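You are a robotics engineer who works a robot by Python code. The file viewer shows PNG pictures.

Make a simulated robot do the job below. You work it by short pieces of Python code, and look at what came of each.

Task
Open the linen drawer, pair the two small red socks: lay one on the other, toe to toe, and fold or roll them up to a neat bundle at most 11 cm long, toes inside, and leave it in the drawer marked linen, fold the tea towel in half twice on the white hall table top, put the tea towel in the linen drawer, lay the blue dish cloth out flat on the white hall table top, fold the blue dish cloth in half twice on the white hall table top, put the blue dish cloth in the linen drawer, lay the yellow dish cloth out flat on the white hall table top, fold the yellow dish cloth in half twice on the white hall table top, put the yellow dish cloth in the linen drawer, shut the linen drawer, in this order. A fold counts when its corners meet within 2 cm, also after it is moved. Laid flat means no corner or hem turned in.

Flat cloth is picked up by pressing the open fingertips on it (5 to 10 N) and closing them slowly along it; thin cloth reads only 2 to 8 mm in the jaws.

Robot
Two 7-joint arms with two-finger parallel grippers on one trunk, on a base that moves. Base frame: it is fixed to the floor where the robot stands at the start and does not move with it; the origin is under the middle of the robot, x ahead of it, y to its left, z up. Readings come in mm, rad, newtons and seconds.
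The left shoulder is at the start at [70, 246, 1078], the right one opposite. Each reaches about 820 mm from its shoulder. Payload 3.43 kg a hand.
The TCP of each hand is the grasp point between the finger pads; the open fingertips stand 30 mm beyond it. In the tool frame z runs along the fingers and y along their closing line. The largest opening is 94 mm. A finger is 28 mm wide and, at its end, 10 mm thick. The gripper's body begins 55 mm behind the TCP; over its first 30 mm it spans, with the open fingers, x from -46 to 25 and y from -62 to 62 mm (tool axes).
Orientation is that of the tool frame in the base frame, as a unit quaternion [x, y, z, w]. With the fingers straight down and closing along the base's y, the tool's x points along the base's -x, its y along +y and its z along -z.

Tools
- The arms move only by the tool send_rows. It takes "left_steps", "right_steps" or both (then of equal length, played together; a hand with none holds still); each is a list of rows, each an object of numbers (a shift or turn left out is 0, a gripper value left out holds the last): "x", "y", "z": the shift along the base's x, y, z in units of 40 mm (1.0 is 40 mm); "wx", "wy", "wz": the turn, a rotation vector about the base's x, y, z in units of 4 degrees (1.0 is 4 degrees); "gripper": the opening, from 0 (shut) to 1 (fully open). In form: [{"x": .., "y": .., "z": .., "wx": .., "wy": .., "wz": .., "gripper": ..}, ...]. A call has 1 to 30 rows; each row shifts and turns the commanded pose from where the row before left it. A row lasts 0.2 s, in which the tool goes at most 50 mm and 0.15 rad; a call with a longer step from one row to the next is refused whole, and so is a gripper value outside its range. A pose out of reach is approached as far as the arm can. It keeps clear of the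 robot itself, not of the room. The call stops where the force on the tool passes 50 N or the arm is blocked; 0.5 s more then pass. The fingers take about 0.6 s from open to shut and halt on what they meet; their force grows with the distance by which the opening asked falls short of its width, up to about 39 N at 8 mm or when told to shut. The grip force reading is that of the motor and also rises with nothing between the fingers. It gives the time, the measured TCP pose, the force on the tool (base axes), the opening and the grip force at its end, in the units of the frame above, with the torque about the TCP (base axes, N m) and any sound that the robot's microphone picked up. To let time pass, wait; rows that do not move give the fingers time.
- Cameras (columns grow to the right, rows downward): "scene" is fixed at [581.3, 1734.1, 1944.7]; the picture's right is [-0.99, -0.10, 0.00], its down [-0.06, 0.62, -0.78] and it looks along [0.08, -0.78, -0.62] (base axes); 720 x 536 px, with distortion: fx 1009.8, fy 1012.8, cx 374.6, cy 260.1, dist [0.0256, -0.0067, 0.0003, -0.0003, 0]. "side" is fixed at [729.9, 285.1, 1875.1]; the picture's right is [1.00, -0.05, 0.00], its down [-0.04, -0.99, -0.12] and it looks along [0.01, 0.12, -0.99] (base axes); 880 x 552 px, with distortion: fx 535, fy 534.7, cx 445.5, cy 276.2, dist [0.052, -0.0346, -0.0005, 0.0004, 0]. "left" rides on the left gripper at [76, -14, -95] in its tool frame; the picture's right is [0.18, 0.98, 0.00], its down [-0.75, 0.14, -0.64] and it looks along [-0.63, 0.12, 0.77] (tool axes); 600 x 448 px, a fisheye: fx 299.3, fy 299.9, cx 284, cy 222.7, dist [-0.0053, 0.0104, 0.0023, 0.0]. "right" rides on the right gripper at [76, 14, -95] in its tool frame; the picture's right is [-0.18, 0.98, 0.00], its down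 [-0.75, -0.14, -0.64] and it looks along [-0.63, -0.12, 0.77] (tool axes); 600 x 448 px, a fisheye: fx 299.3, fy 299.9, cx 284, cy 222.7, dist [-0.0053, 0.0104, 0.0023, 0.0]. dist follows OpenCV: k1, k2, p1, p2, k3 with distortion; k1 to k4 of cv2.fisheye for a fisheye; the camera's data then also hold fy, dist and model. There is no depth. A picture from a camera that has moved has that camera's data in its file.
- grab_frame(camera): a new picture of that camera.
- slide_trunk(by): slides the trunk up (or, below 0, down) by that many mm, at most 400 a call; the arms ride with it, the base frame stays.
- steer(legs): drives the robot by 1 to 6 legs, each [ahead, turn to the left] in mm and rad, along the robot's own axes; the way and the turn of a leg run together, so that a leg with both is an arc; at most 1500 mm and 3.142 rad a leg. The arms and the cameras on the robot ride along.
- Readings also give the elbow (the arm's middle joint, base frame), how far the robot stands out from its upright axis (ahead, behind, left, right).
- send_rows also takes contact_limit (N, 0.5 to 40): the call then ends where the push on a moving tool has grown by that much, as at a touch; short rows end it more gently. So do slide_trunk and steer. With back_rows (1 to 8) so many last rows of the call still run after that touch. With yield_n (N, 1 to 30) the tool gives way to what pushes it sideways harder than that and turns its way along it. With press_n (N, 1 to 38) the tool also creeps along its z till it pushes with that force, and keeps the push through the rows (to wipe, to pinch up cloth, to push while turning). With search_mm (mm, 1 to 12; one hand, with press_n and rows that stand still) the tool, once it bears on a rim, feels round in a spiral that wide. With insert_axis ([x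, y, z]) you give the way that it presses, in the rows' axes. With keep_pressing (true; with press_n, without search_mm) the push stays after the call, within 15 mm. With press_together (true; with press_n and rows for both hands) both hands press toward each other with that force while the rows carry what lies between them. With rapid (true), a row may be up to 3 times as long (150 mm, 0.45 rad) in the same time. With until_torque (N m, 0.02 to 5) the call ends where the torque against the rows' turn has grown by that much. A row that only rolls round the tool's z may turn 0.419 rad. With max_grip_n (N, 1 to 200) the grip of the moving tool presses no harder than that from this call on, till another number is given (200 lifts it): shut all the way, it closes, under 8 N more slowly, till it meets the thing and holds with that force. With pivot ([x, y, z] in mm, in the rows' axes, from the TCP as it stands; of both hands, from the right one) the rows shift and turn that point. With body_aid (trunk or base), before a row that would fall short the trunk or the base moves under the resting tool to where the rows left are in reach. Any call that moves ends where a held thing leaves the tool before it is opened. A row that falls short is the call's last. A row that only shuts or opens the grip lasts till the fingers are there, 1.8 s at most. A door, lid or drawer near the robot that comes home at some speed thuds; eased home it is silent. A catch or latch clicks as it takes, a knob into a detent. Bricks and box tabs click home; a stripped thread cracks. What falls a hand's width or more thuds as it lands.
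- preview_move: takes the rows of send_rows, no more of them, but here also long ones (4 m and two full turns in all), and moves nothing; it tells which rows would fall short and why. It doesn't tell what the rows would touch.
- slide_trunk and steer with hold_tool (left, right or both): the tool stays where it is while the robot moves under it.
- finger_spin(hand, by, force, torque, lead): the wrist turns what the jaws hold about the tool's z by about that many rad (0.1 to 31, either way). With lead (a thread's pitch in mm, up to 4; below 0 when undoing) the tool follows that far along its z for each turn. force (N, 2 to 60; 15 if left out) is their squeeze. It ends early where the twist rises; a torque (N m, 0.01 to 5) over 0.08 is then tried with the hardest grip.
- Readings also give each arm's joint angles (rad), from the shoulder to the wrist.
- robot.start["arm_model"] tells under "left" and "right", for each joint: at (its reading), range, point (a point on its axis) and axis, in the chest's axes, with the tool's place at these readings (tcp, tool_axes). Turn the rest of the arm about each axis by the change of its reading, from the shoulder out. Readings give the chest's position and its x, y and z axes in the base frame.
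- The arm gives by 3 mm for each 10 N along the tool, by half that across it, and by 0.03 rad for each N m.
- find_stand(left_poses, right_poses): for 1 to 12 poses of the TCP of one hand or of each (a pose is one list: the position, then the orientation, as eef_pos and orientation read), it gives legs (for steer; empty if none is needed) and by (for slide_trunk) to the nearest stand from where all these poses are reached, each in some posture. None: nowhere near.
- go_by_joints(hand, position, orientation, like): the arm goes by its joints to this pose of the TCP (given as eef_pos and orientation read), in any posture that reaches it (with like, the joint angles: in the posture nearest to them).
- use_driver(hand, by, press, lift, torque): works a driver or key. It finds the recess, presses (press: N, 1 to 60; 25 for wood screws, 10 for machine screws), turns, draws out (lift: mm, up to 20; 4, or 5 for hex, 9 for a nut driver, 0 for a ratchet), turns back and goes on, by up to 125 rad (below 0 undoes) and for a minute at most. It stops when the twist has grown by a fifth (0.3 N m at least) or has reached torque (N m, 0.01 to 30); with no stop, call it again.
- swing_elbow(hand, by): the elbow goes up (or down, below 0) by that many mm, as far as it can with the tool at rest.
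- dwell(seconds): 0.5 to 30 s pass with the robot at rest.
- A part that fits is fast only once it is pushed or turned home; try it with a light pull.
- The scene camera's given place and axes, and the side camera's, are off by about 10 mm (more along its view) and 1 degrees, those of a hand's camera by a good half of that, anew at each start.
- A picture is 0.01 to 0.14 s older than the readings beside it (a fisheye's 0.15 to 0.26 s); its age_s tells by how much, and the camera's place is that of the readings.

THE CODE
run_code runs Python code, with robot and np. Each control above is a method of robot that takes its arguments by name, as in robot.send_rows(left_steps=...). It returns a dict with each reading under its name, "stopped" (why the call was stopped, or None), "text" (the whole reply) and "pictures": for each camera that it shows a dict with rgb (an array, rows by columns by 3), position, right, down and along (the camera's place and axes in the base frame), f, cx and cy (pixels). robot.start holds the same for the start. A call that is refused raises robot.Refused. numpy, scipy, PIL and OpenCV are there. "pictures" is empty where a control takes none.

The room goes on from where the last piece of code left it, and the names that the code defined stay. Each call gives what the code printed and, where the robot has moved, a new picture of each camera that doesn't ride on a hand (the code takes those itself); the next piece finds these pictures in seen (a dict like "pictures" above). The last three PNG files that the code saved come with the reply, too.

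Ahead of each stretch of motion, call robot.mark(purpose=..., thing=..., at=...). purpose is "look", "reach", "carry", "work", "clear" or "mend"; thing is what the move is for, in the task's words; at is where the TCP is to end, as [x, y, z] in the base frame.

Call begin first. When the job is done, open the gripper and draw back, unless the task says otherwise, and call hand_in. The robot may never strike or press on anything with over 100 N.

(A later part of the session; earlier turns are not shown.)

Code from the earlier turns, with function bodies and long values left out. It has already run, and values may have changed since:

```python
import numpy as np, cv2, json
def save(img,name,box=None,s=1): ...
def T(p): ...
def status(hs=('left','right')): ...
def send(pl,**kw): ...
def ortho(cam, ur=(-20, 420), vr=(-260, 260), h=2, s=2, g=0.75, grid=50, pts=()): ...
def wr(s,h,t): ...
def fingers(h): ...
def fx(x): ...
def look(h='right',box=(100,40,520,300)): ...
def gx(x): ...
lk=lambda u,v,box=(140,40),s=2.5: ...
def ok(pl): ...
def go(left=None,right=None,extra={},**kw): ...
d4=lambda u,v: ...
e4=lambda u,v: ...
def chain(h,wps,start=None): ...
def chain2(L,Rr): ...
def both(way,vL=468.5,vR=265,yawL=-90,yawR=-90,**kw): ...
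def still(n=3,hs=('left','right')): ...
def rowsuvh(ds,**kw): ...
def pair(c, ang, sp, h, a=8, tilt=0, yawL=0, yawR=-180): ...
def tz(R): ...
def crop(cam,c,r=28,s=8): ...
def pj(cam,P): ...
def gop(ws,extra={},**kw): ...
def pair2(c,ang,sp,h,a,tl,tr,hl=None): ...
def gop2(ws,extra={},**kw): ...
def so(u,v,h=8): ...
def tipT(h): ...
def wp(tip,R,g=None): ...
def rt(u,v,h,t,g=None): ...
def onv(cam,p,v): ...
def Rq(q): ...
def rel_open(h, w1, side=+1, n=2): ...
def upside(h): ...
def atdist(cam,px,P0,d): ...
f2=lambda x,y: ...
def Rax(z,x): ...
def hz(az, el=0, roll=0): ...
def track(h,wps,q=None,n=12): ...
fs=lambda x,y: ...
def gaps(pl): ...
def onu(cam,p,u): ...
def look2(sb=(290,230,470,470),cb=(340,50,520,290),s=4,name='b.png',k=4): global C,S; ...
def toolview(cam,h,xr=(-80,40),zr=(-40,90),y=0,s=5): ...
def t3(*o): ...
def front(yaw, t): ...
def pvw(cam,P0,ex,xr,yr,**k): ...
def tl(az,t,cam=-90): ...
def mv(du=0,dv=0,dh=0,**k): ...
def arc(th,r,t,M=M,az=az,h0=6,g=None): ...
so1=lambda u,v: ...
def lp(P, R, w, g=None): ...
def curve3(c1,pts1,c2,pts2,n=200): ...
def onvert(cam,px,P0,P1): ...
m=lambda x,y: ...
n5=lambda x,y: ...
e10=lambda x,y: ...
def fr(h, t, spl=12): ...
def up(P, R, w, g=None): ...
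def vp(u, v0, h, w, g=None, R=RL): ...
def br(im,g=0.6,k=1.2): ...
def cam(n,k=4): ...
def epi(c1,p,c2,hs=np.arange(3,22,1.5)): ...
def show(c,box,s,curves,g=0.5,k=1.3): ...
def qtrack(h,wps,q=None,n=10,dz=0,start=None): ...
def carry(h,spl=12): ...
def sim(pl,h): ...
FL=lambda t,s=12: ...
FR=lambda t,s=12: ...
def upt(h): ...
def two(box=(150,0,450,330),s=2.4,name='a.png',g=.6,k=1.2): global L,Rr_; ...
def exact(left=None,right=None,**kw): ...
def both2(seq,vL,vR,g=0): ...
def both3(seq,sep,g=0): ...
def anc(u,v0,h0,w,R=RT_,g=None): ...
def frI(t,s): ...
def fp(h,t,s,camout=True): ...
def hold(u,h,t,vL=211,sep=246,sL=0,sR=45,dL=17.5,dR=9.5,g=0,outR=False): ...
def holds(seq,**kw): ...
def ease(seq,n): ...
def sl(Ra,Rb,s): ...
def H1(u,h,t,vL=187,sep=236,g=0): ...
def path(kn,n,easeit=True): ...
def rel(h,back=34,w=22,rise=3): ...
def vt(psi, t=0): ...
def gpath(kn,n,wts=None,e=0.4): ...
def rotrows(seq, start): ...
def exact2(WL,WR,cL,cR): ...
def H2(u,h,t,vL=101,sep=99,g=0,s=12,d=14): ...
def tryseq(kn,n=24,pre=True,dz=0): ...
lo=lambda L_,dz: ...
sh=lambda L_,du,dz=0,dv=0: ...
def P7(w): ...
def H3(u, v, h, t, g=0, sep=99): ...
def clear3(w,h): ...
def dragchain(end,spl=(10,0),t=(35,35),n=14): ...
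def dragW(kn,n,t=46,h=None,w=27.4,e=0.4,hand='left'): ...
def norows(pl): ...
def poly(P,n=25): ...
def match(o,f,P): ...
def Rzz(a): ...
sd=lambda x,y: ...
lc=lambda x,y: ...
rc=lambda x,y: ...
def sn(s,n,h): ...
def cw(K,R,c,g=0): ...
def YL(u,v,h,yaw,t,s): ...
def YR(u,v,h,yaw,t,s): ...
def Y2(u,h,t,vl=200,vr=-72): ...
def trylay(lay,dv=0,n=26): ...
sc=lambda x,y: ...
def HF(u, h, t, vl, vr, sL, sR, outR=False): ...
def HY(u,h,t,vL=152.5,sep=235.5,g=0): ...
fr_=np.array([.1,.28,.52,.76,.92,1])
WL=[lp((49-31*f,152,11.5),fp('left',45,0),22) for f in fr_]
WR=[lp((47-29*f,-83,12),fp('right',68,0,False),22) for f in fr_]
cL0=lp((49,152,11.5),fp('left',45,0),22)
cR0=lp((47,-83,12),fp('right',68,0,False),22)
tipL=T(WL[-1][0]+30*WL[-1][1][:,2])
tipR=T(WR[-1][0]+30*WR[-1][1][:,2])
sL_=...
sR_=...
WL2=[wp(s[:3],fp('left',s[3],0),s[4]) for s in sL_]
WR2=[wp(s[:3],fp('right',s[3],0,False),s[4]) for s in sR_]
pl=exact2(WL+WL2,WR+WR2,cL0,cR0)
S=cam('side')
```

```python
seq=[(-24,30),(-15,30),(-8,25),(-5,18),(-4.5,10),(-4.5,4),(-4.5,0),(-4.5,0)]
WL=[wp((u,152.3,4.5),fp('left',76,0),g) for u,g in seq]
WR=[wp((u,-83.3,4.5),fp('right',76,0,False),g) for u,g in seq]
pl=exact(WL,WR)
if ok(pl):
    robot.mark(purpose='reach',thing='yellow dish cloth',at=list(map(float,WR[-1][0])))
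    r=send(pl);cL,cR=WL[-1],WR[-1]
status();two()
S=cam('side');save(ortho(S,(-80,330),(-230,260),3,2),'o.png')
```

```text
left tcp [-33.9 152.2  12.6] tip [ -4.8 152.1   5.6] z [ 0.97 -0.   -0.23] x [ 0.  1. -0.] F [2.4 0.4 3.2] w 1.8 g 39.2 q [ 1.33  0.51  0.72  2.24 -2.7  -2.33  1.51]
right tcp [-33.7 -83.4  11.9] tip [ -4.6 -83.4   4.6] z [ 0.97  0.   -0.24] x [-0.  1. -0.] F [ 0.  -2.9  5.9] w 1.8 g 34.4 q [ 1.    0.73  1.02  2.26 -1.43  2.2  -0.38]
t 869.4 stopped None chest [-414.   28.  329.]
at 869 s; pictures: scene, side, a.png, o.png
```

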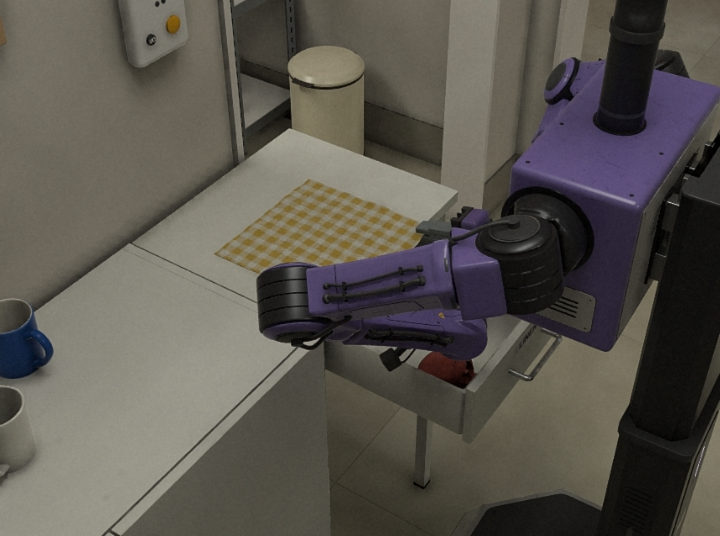

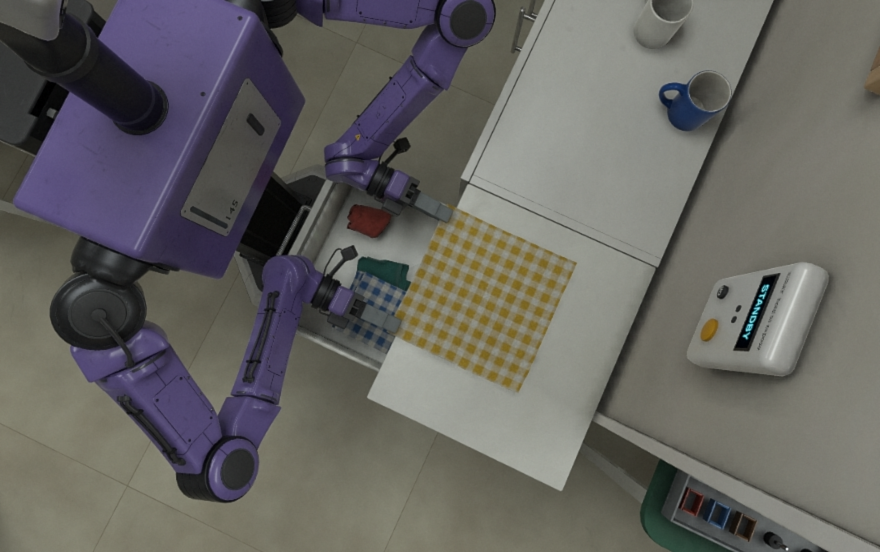

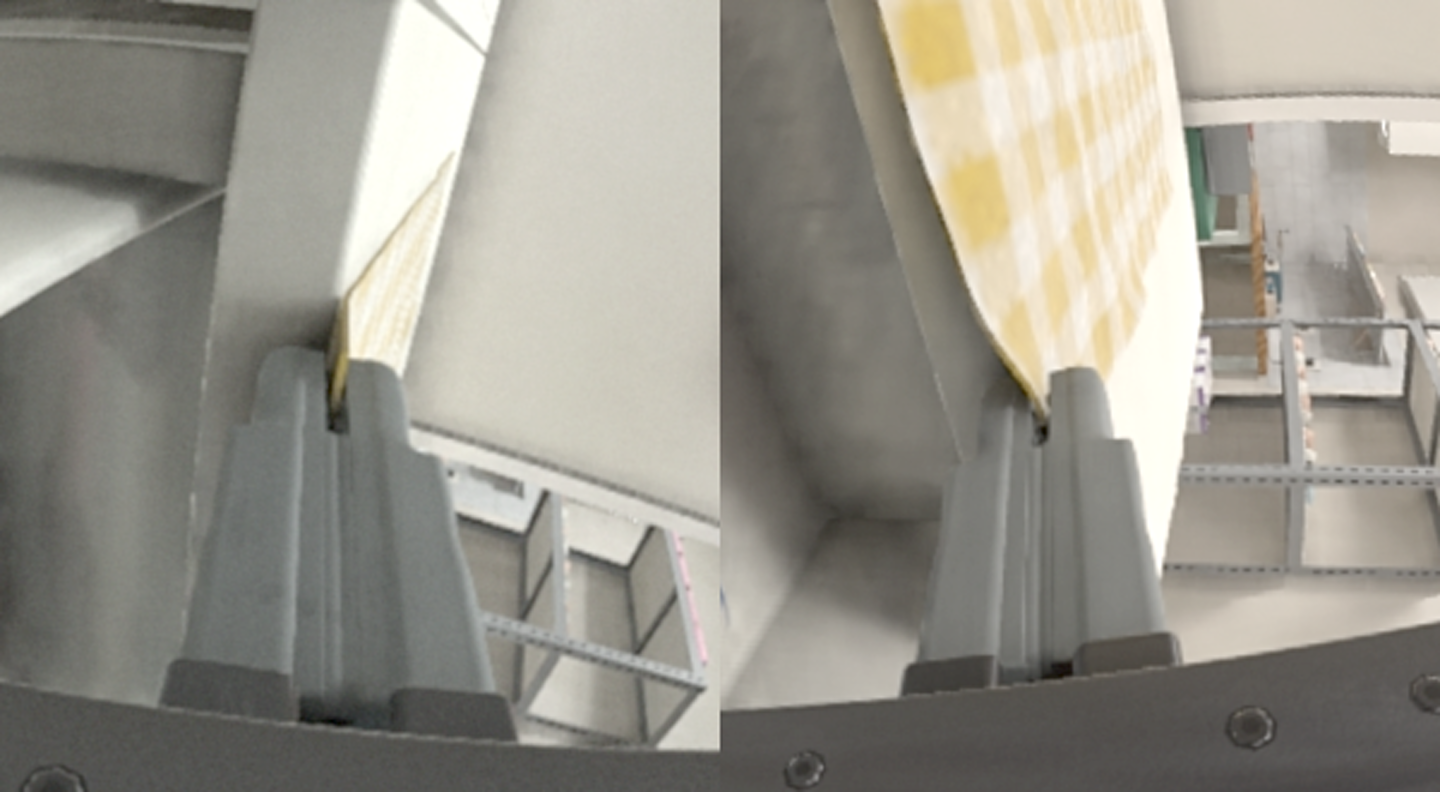

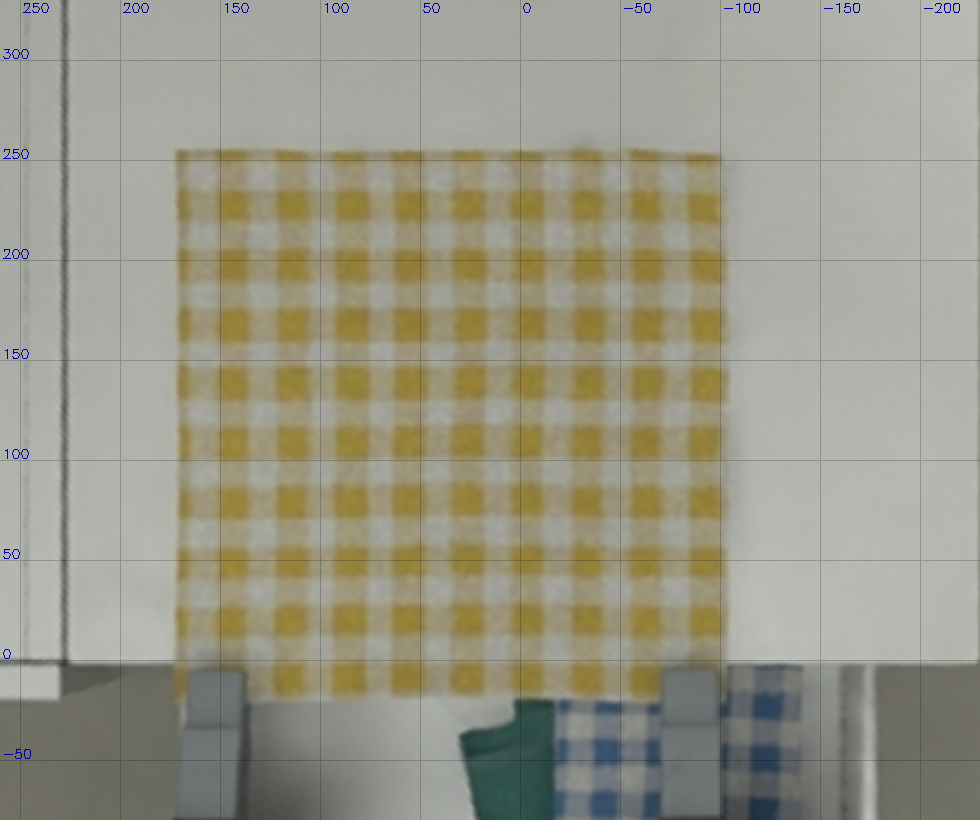

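```python
lift=[(-20,8.4,76),(-14,28,66),(20,70,45),(28,135,20),(5,200,8),(-62,261,0)]
comb=[(-62,261,0),(0,254,0),(50,245,0),(100,222,0),(150,185,2),(200,150,5),(250,132,10)]
rev=[(250,132,10),(215,132,10),(180,130,12),(140,119,22),(106,97,36),(82,66,50),(67,42,60),(58.5,23,66)]
for vl in (152.3,170,187):
    A=[HY(u,h,t,vL=152.3+(vl-152.3)*np.clip((h-135)/126,0,1),sep=235.6) for u,h,t in lift[1:]]+[HY(u,h,t,vL=vl,sep=235.6) for u,h,t in comb[1:]+rev[1:]]
    print(vl,chain2([a[0] for a in A],[a[1] for a in A]))
```

```text
152.3 every row is in reach
170 every row is in reach
187 every row is in reach
at 869 s; pictures: scene, side
```

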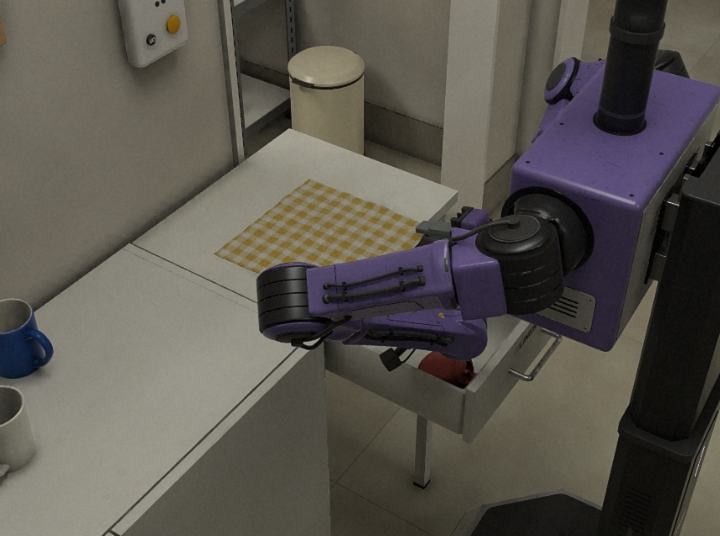

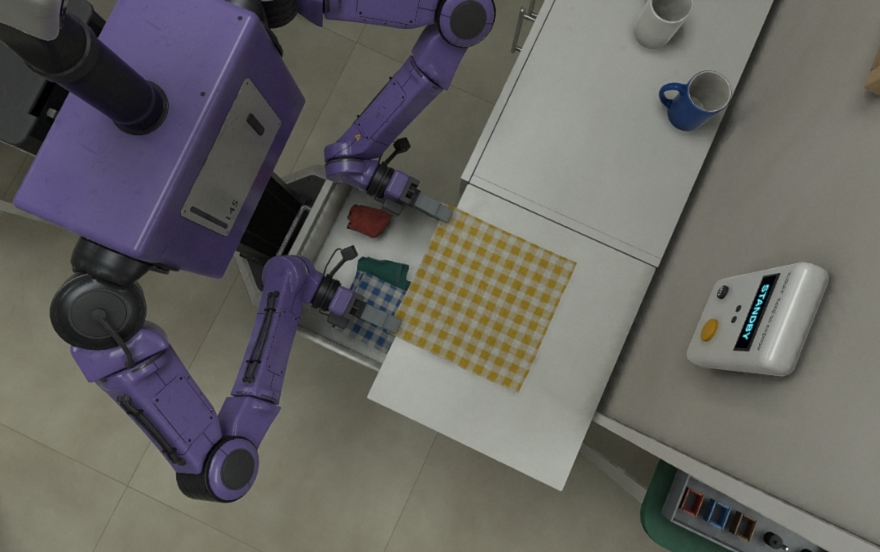

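```python
VLY=170
P=path(lift,22)
A=[HY(u,h,t,vL=152.3+(VLY-152.3)*np.clip((h-135)/126,0,1),sep=235.6) for u,h,t in P]
pl=norows(exact2([a[0] for a in A],[a[1] for a in A],cL,cR))
if ok(pl):
    robot.mark(purpose='work',thing='yellow dish cloth',at=list(map(float,A[-1][1][0])))
    r=send(pl);cL,cR=A[-1]
status();two((100,0,500,448),1.8)
S=cam('side');save(ortho(S,(-150,330),(-230,260),3,2),'o.png')
```

```text
left tcp [-62.3 169.8 274.7] tip [-62.2 169.7 244.7] z [ 0. -0. -1.] x [ 0.  1. -0.] F [ 0.7 -0.8 -1.1] w 1.8 g 39.0 q [ 2.47  0.79  1.12  2.2  -0.42 -1.72  0.13]
right tcp [-62.2 -65.8 274.7] tip [-62.2 -65.9 244.7] z [ 0. -0. -1.] x [ 0.  1. -0.] F [0.3 0.3 0.3] w 1.8 g 34.3 q [ 1.65  0.74  1.94  2.2   0.97  2.39 -0.92]
t 874.4 stopped None chest [-413.   28.  329.]
at 877 s; pictures: scene, side, a.png, o.png
```

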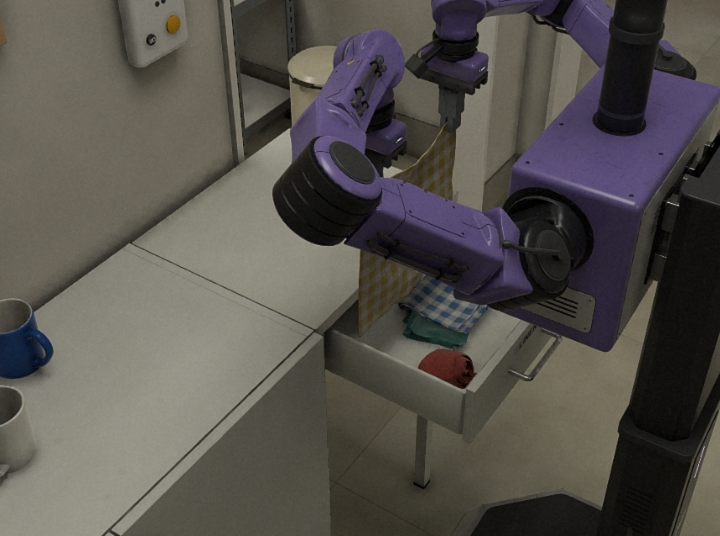

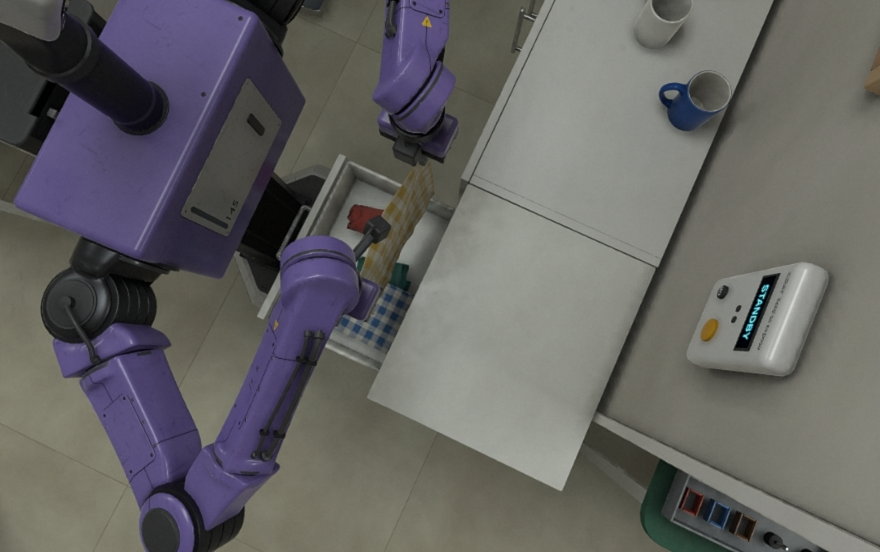

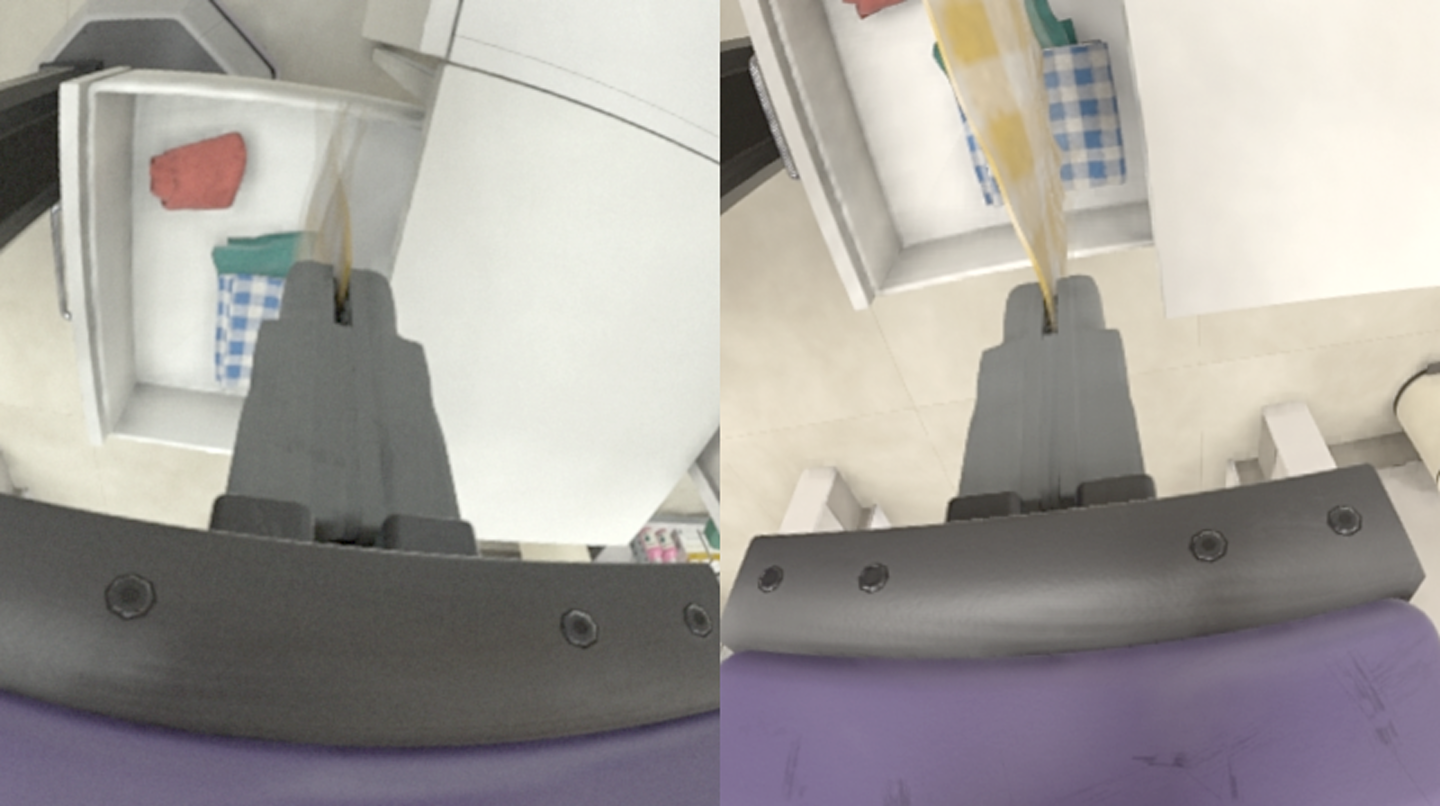

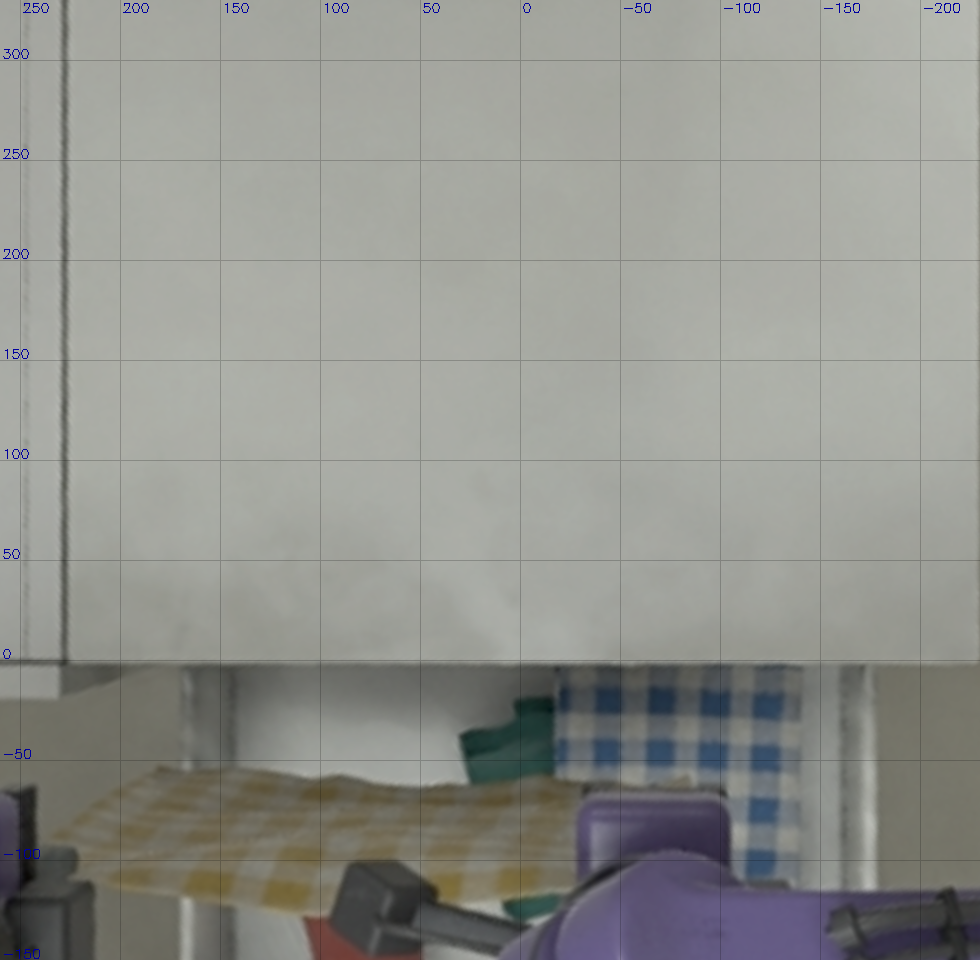

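```python
P=path(comb,26)
A=[HY(u,h,t,vL=VLY,sep=235.6) for u,h,t in P]
pl=norows(exact2([a[0] for a in A],[a[1] for a in A],cL,cR))
if ok(pl):
    robot.mark(purpose='work',thing='yellow dish cloth',at=list(map(float,A[-1][1][0])))
    r=send(pl);cL,cR=A[-1]
status();two((100,0,500,448),1.8)
S=cam('side');save(ortho(S,(-50,330),(-230,260),3,2),'o.png')
```

```text
left tcp [247.3 170.1 144.6] tip [252.6 170.  115. ] z [ 0.17 -0.   -0.98] x [ 0.  1. -0.] F [ 0.2 -0.8 -0.3] w 1.8 g 39.0 q [ 1.81  0.26  1.12  1.   -0.85 -1.47 -0.51]
right tcp [248.2 -65.9 145.3] tip [253.2 -66.  115.7] z [ 0.17 -0.   -0.99] x [ 0.  1. -0.] F [-0.5  0.2  0.7] w 1.8 g 34.6 q [ 1.5   0.33  1.72  1.04  0.75  1.84 -1.4 ]
t 883.1 stopped None chest [-413.   28.  330.]
at 884 s; pictures: scene, side, a.png, o.png
```

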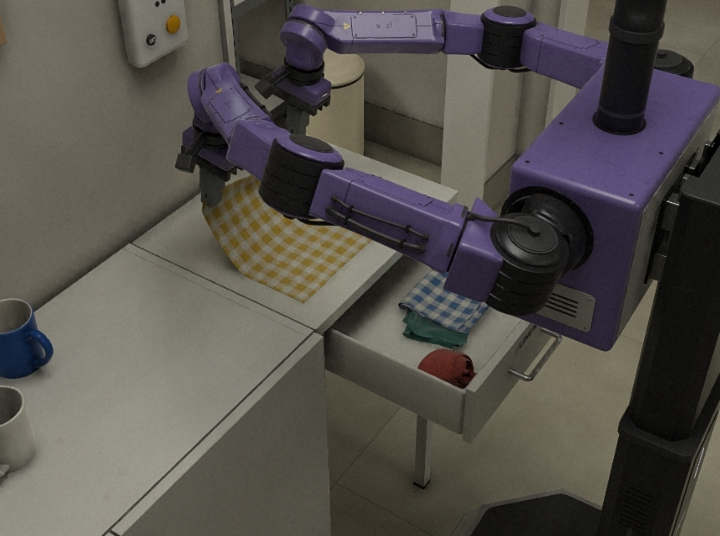

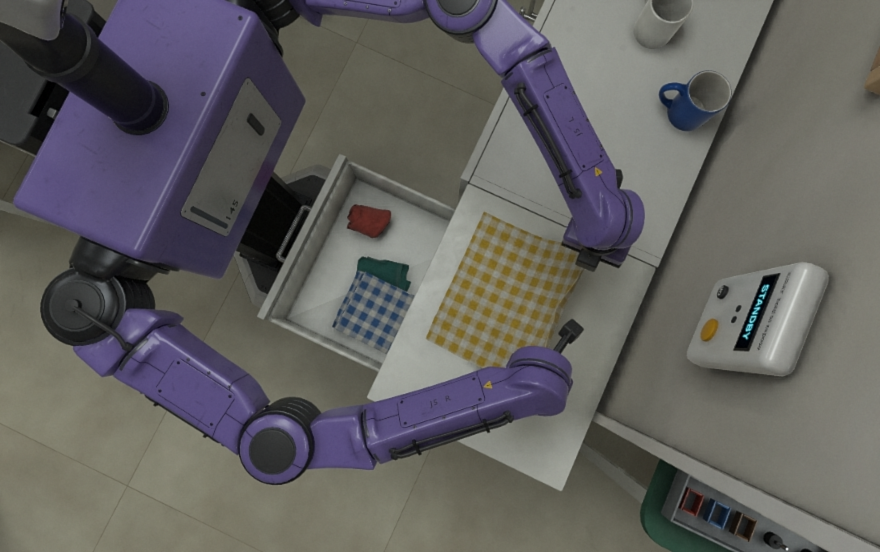

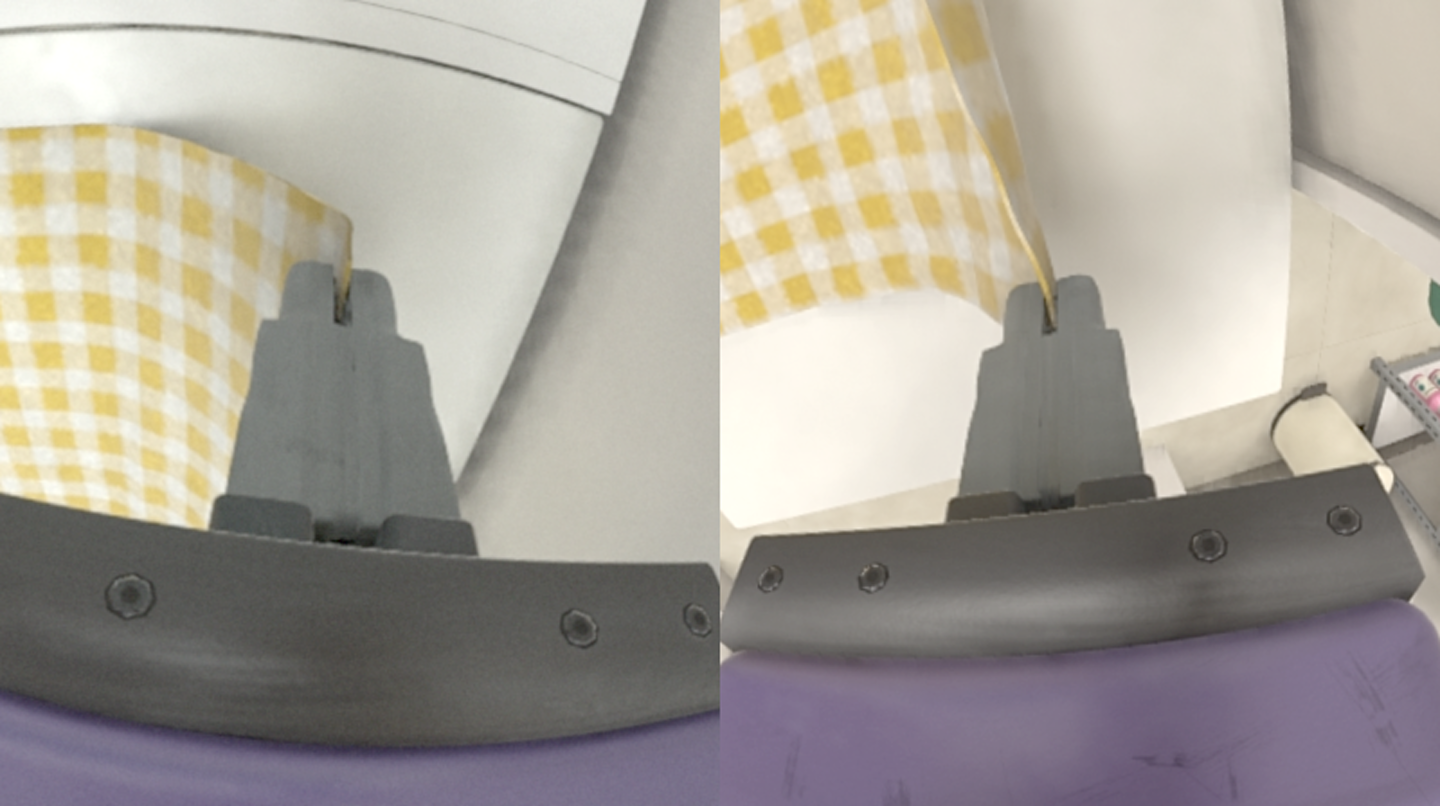

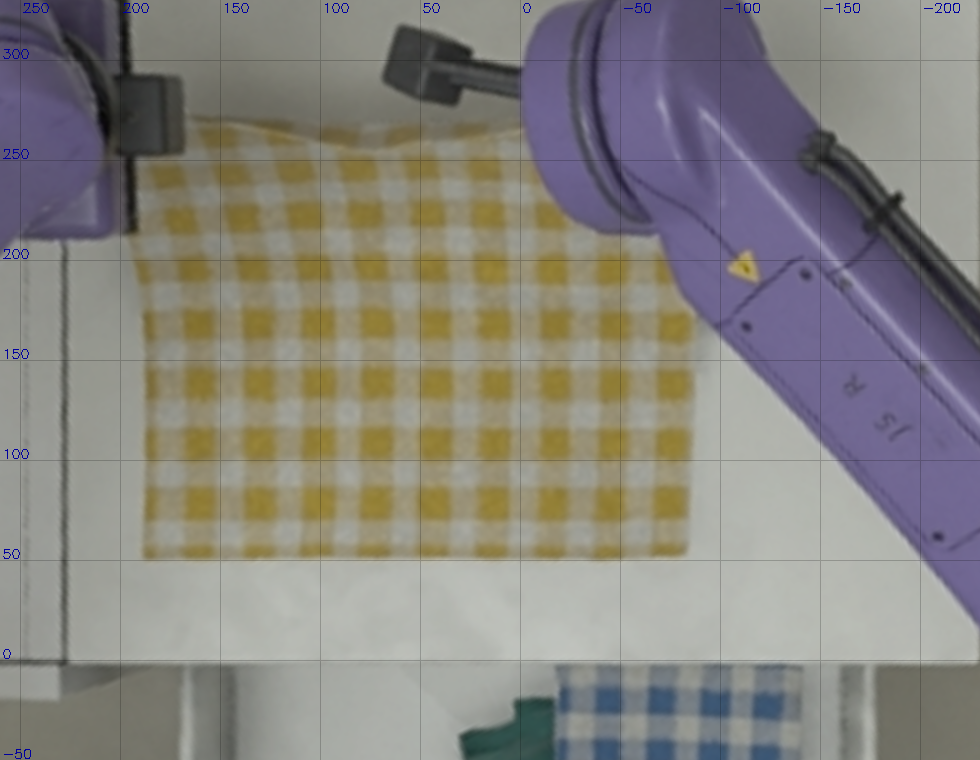

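```python
rev=[(250,132,10),(213,132,10),(176,130,12),(136,119,22),(102,97,36),(78,66,50),(63,42,60),(55,23,66)]
P=path(rev,24)
A=[HY(u,h,t,vL=VLY,sep=235.6) for u,h,t in P]
pl=norows(exact2([a[0] for a in A],[a[1] for a in A],cL,cR))
if ok(pl):
    robot.mark(purpose='work',thing='yellow dish cloth',at=list(map(float,A[-1][1][0])))
    r=send(pl);cL,cR=A[-1]
status();two((100,0,500,448),1.8)
S=cam('side');save(ortho(S,(-20,260),(-160,240),5,3),'o.png')
```

```text
left tcp [ 41.5 170.5  28.3] tip [ 69.  170.4  16.1] z [ 0.91 -0.   -0.4 ] x [ 0.  1. -0.] F [ 1.7 -0.5  0. ] w 1.8 g 38.9 q [ 1.62  0.57  0.72  2.23 -2.68 -1.78  1.23]
right tcp [ 41.9 -65.   28.6] tip [ 69.2 -65.1  16.2] z [ 0.91 -0.   -0.41] x [ 0.  1. -0.] F [ 0.2 -2.6  3.9] w 1.8 g 34.3 q [ 1.14  0.73  1.2   2.21 -0.84  1.88 -0.29]
t 888.9 stopped None chest [-413.   28.  329.]
at 889 s; pictures: scene, side, a.png, o.png
```

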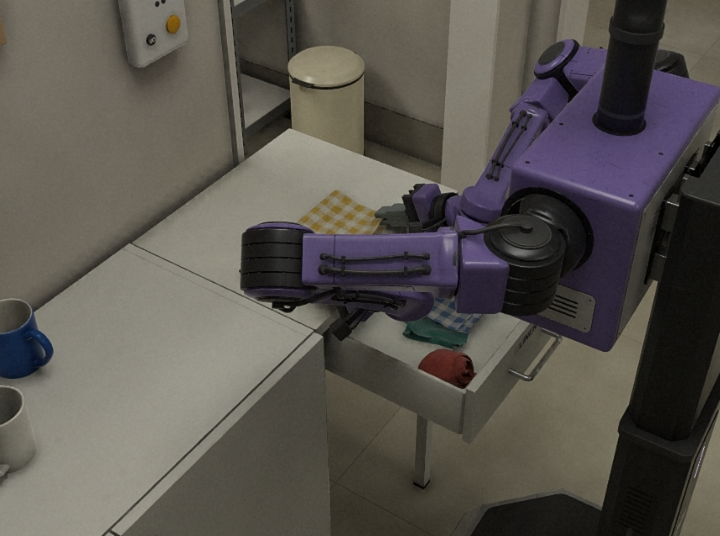

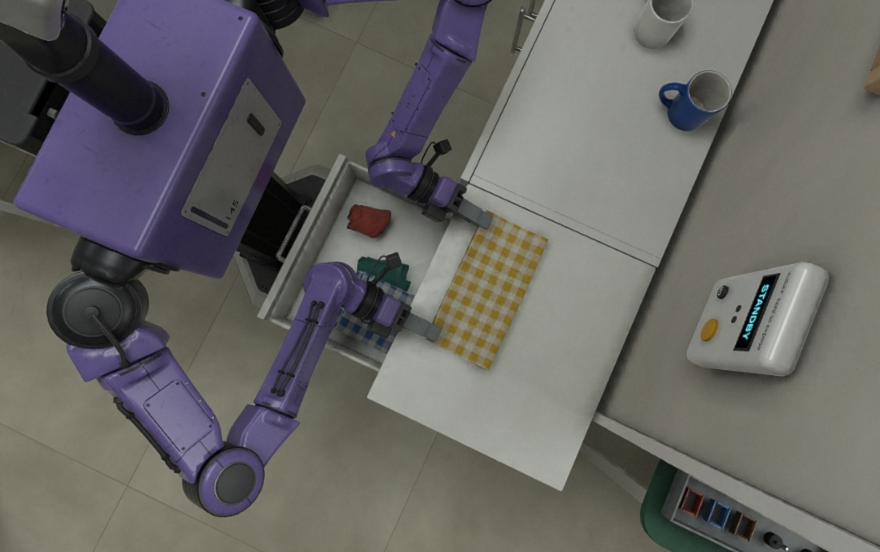

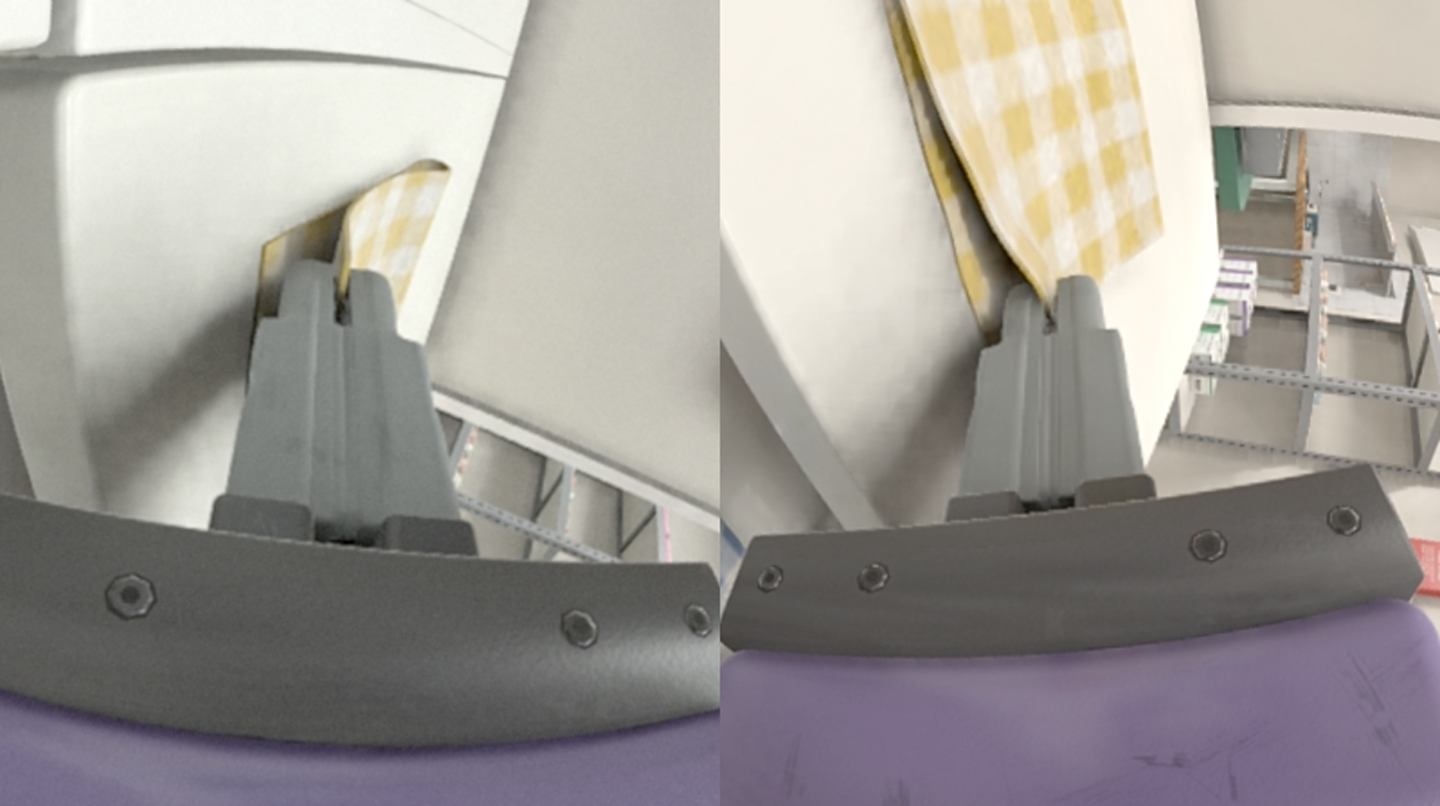

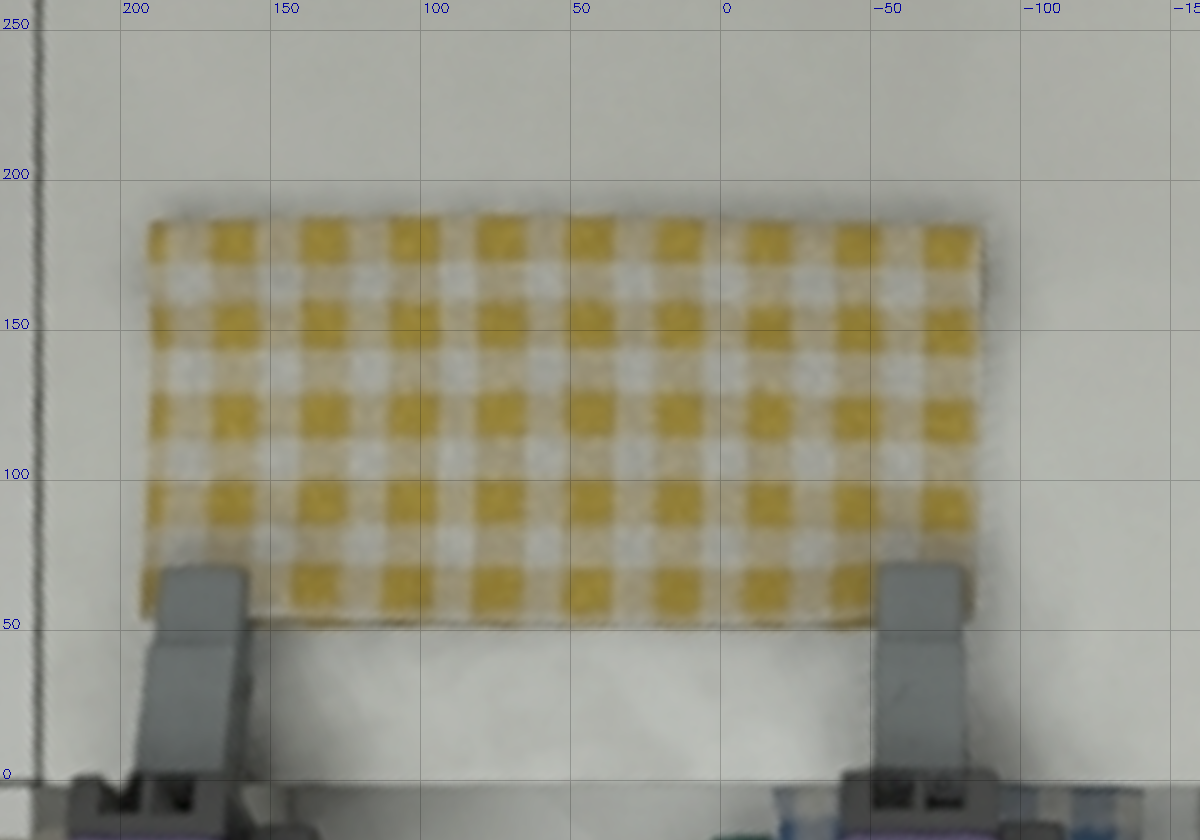

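```python
WL=rel('left');WR=rel('right')
pl=exact(WL,WR)
if ok(pl):
    robot.mark(purpose='clear',thing='yellow dish cloth',at=list(map(float,WR[-1][0])))
    r=send(pl);cL,cR=WL[-1],WR[-1]
status();two((100,0,500,448),1.8)
S=cam('side');save(ortho(S,(-20,260),(-160,240),5,3),'o.png')
```

```text
left tcp [ 11.9 170.3  40.4] tip [ 39.3 170.3  28.1] z [ 0.91 -0.   -0.41] x [0. 1. 0.] F [ 2.1 -0.1  0. ] w 22.0 g 0.1 q [ 1.6   0.62  0.74  2.33 -2.65 -1.9   1.24]
right tcp [ 12.6 -65.8  40.9] tip [ 39.9 -65.8  28.6] z [ 0.91  0.   -0.41] x [-0.  1.  0.] F [ 0.3 -2.2  3.6] w 22.3 g 0.0 q [ 1.13  0.74  1.18  2.3  -0.94  2.   -0.36]
t 890.9 stopped None chest [-413.   28.  329.]
at 891 s; pictures: scene, side, a.png, o.png
```

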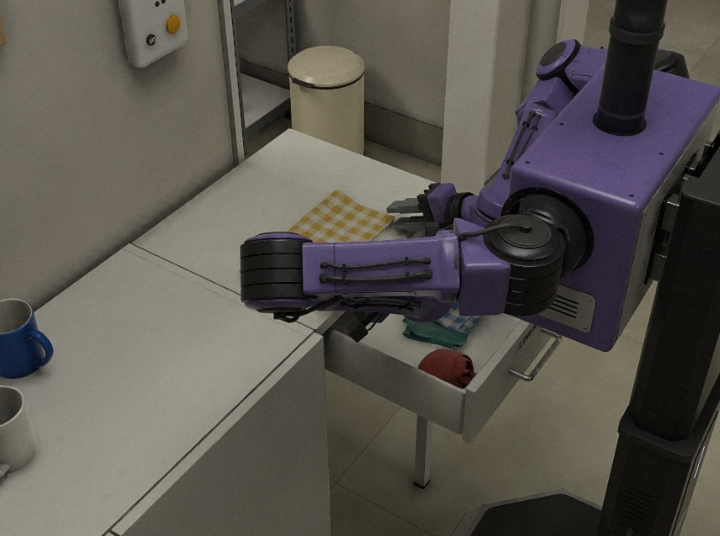

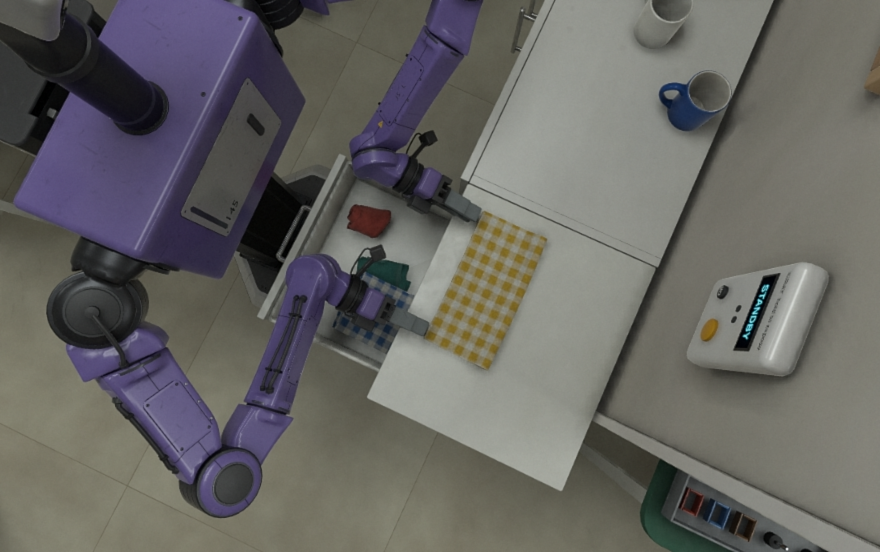

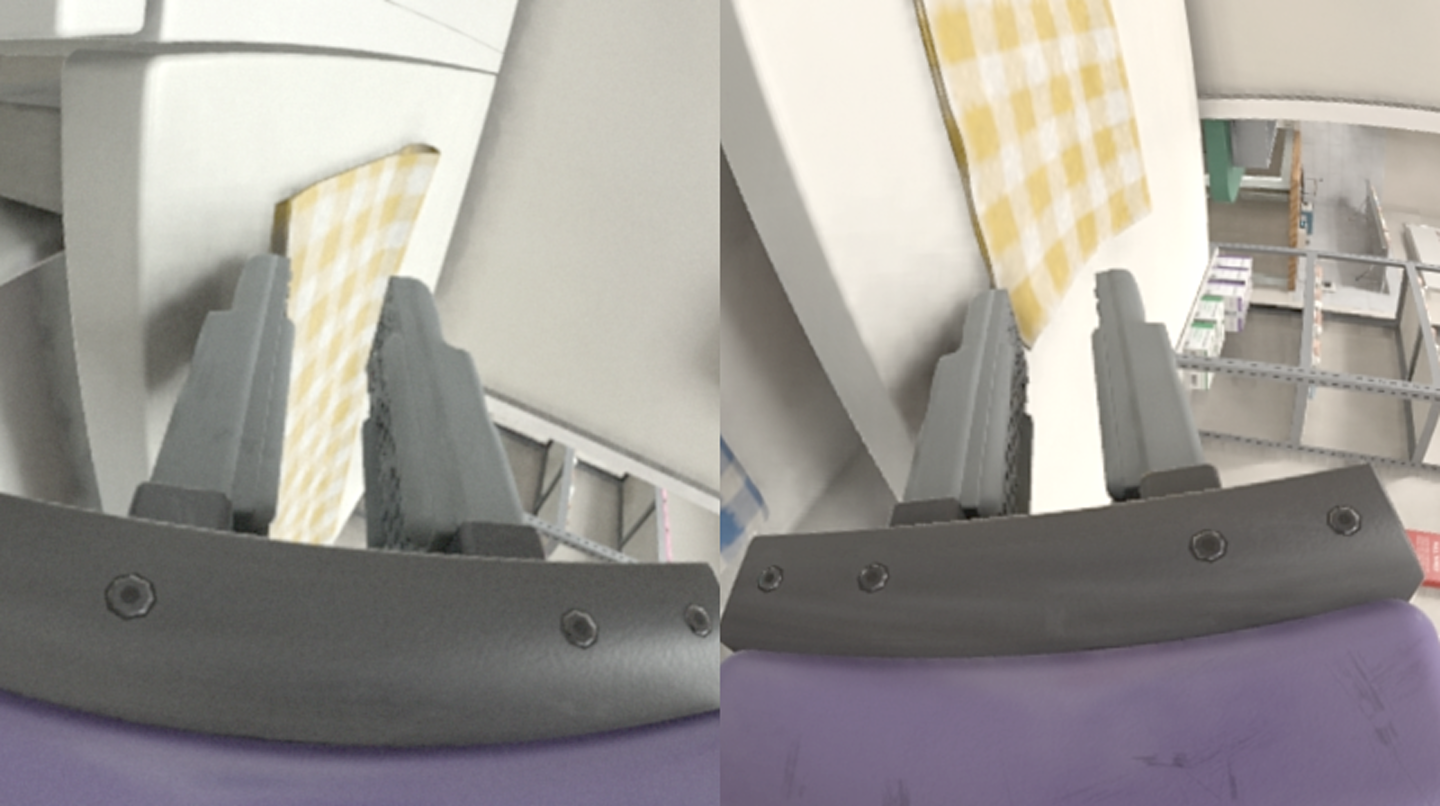

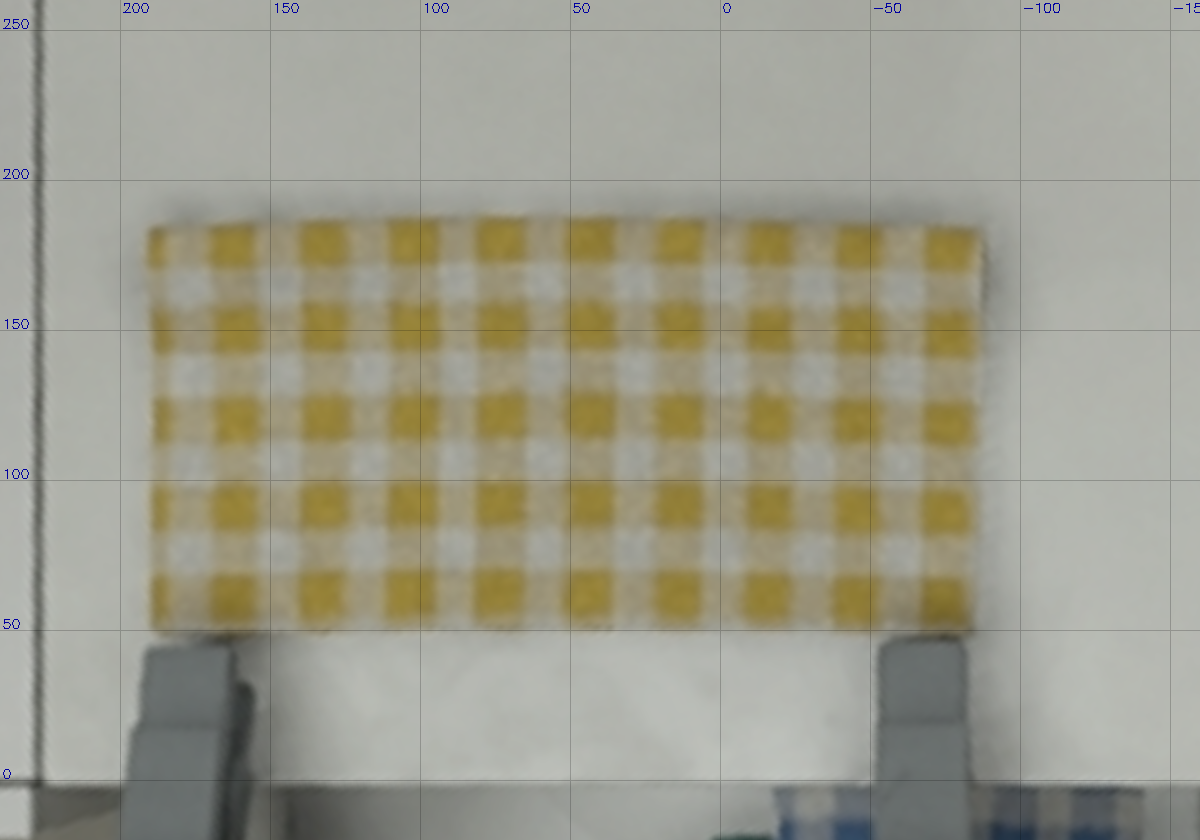

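```python
kn=[(39.9,-65.8,28.6,90,66,22),(55,-50,50,80,53,30),(85,-10,60,50,29,55),(110,35,46,15,8,85),(118.5,52,22,0,0,94),(118.5,52,8,0,0,94)]
P=gpath(kn,21,(1,1,1,2.5,2.5,0),0.3)
WR=[wp((u,v,h),vt(ps,t),g) for u,v,h,ps,t,g in P]
pl=exact2(None,WR,None,cR)
print([round(min(T(p+30*R[:,2]+s*(g/2+10)*R[:,1]+a*14*R[:,0])[2] for s in(-1,1) for a in(-1,1))) for p,R,g in WR])
rot=[wp((u,52,6),vt(ps,0),94) for u,ps in [(122,-30),(126,-62),(117.5,-91)]]
print(chain('right',WR[::3]+[WR[-1]]+rot))
if ok(pl):
    robot.mark(purpose='reach',thing='yellow dish cloth',at=list(map(float,WR[-1][0])))
    r=send(pl);cR=WR[-1]
status()
S=cam('side');save(ortho(S,(-60,300),(-160,240),5,2.5),'o.png')
Rr_=cam('right');save(br(Rr_['rgb'],.6,1.2),'a.png',s=1.6)
```

```text
[15, 21, 26, 29, 31, 33, 35, 37, 40, 42, 43, 44, 45, 45, 44, 43, 40, 36, 29, 20, 8]
every row is in reach
left tcp [ 12.2 170.2  40.3] tip [ 39.6 170.2  28. ] z [ 0.91 -0.   -0.41] x [0. 1. 0.] F [ 2.6 -0.4  0.2] w 22.0 g 0.0 q [ 1.6   0.62  0.74  2.33 -2.65 -1.9   1.24]
right tcp [118.9  51.6  37.8] tip [118.9  51.4   7.8] z [ 0.   -0.01 -1.  ] x [ 1. -0.  0.] F [-0.  -0.1  0.8] w 94.0 g 0.1 q [1.03 0.13 2.03 1.28 0.18 2.16 0.26]
t 895.5 stopped None chest [-413.   28.  329.]
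at 896 s; pictures: scene, side, o.png, a.png
```

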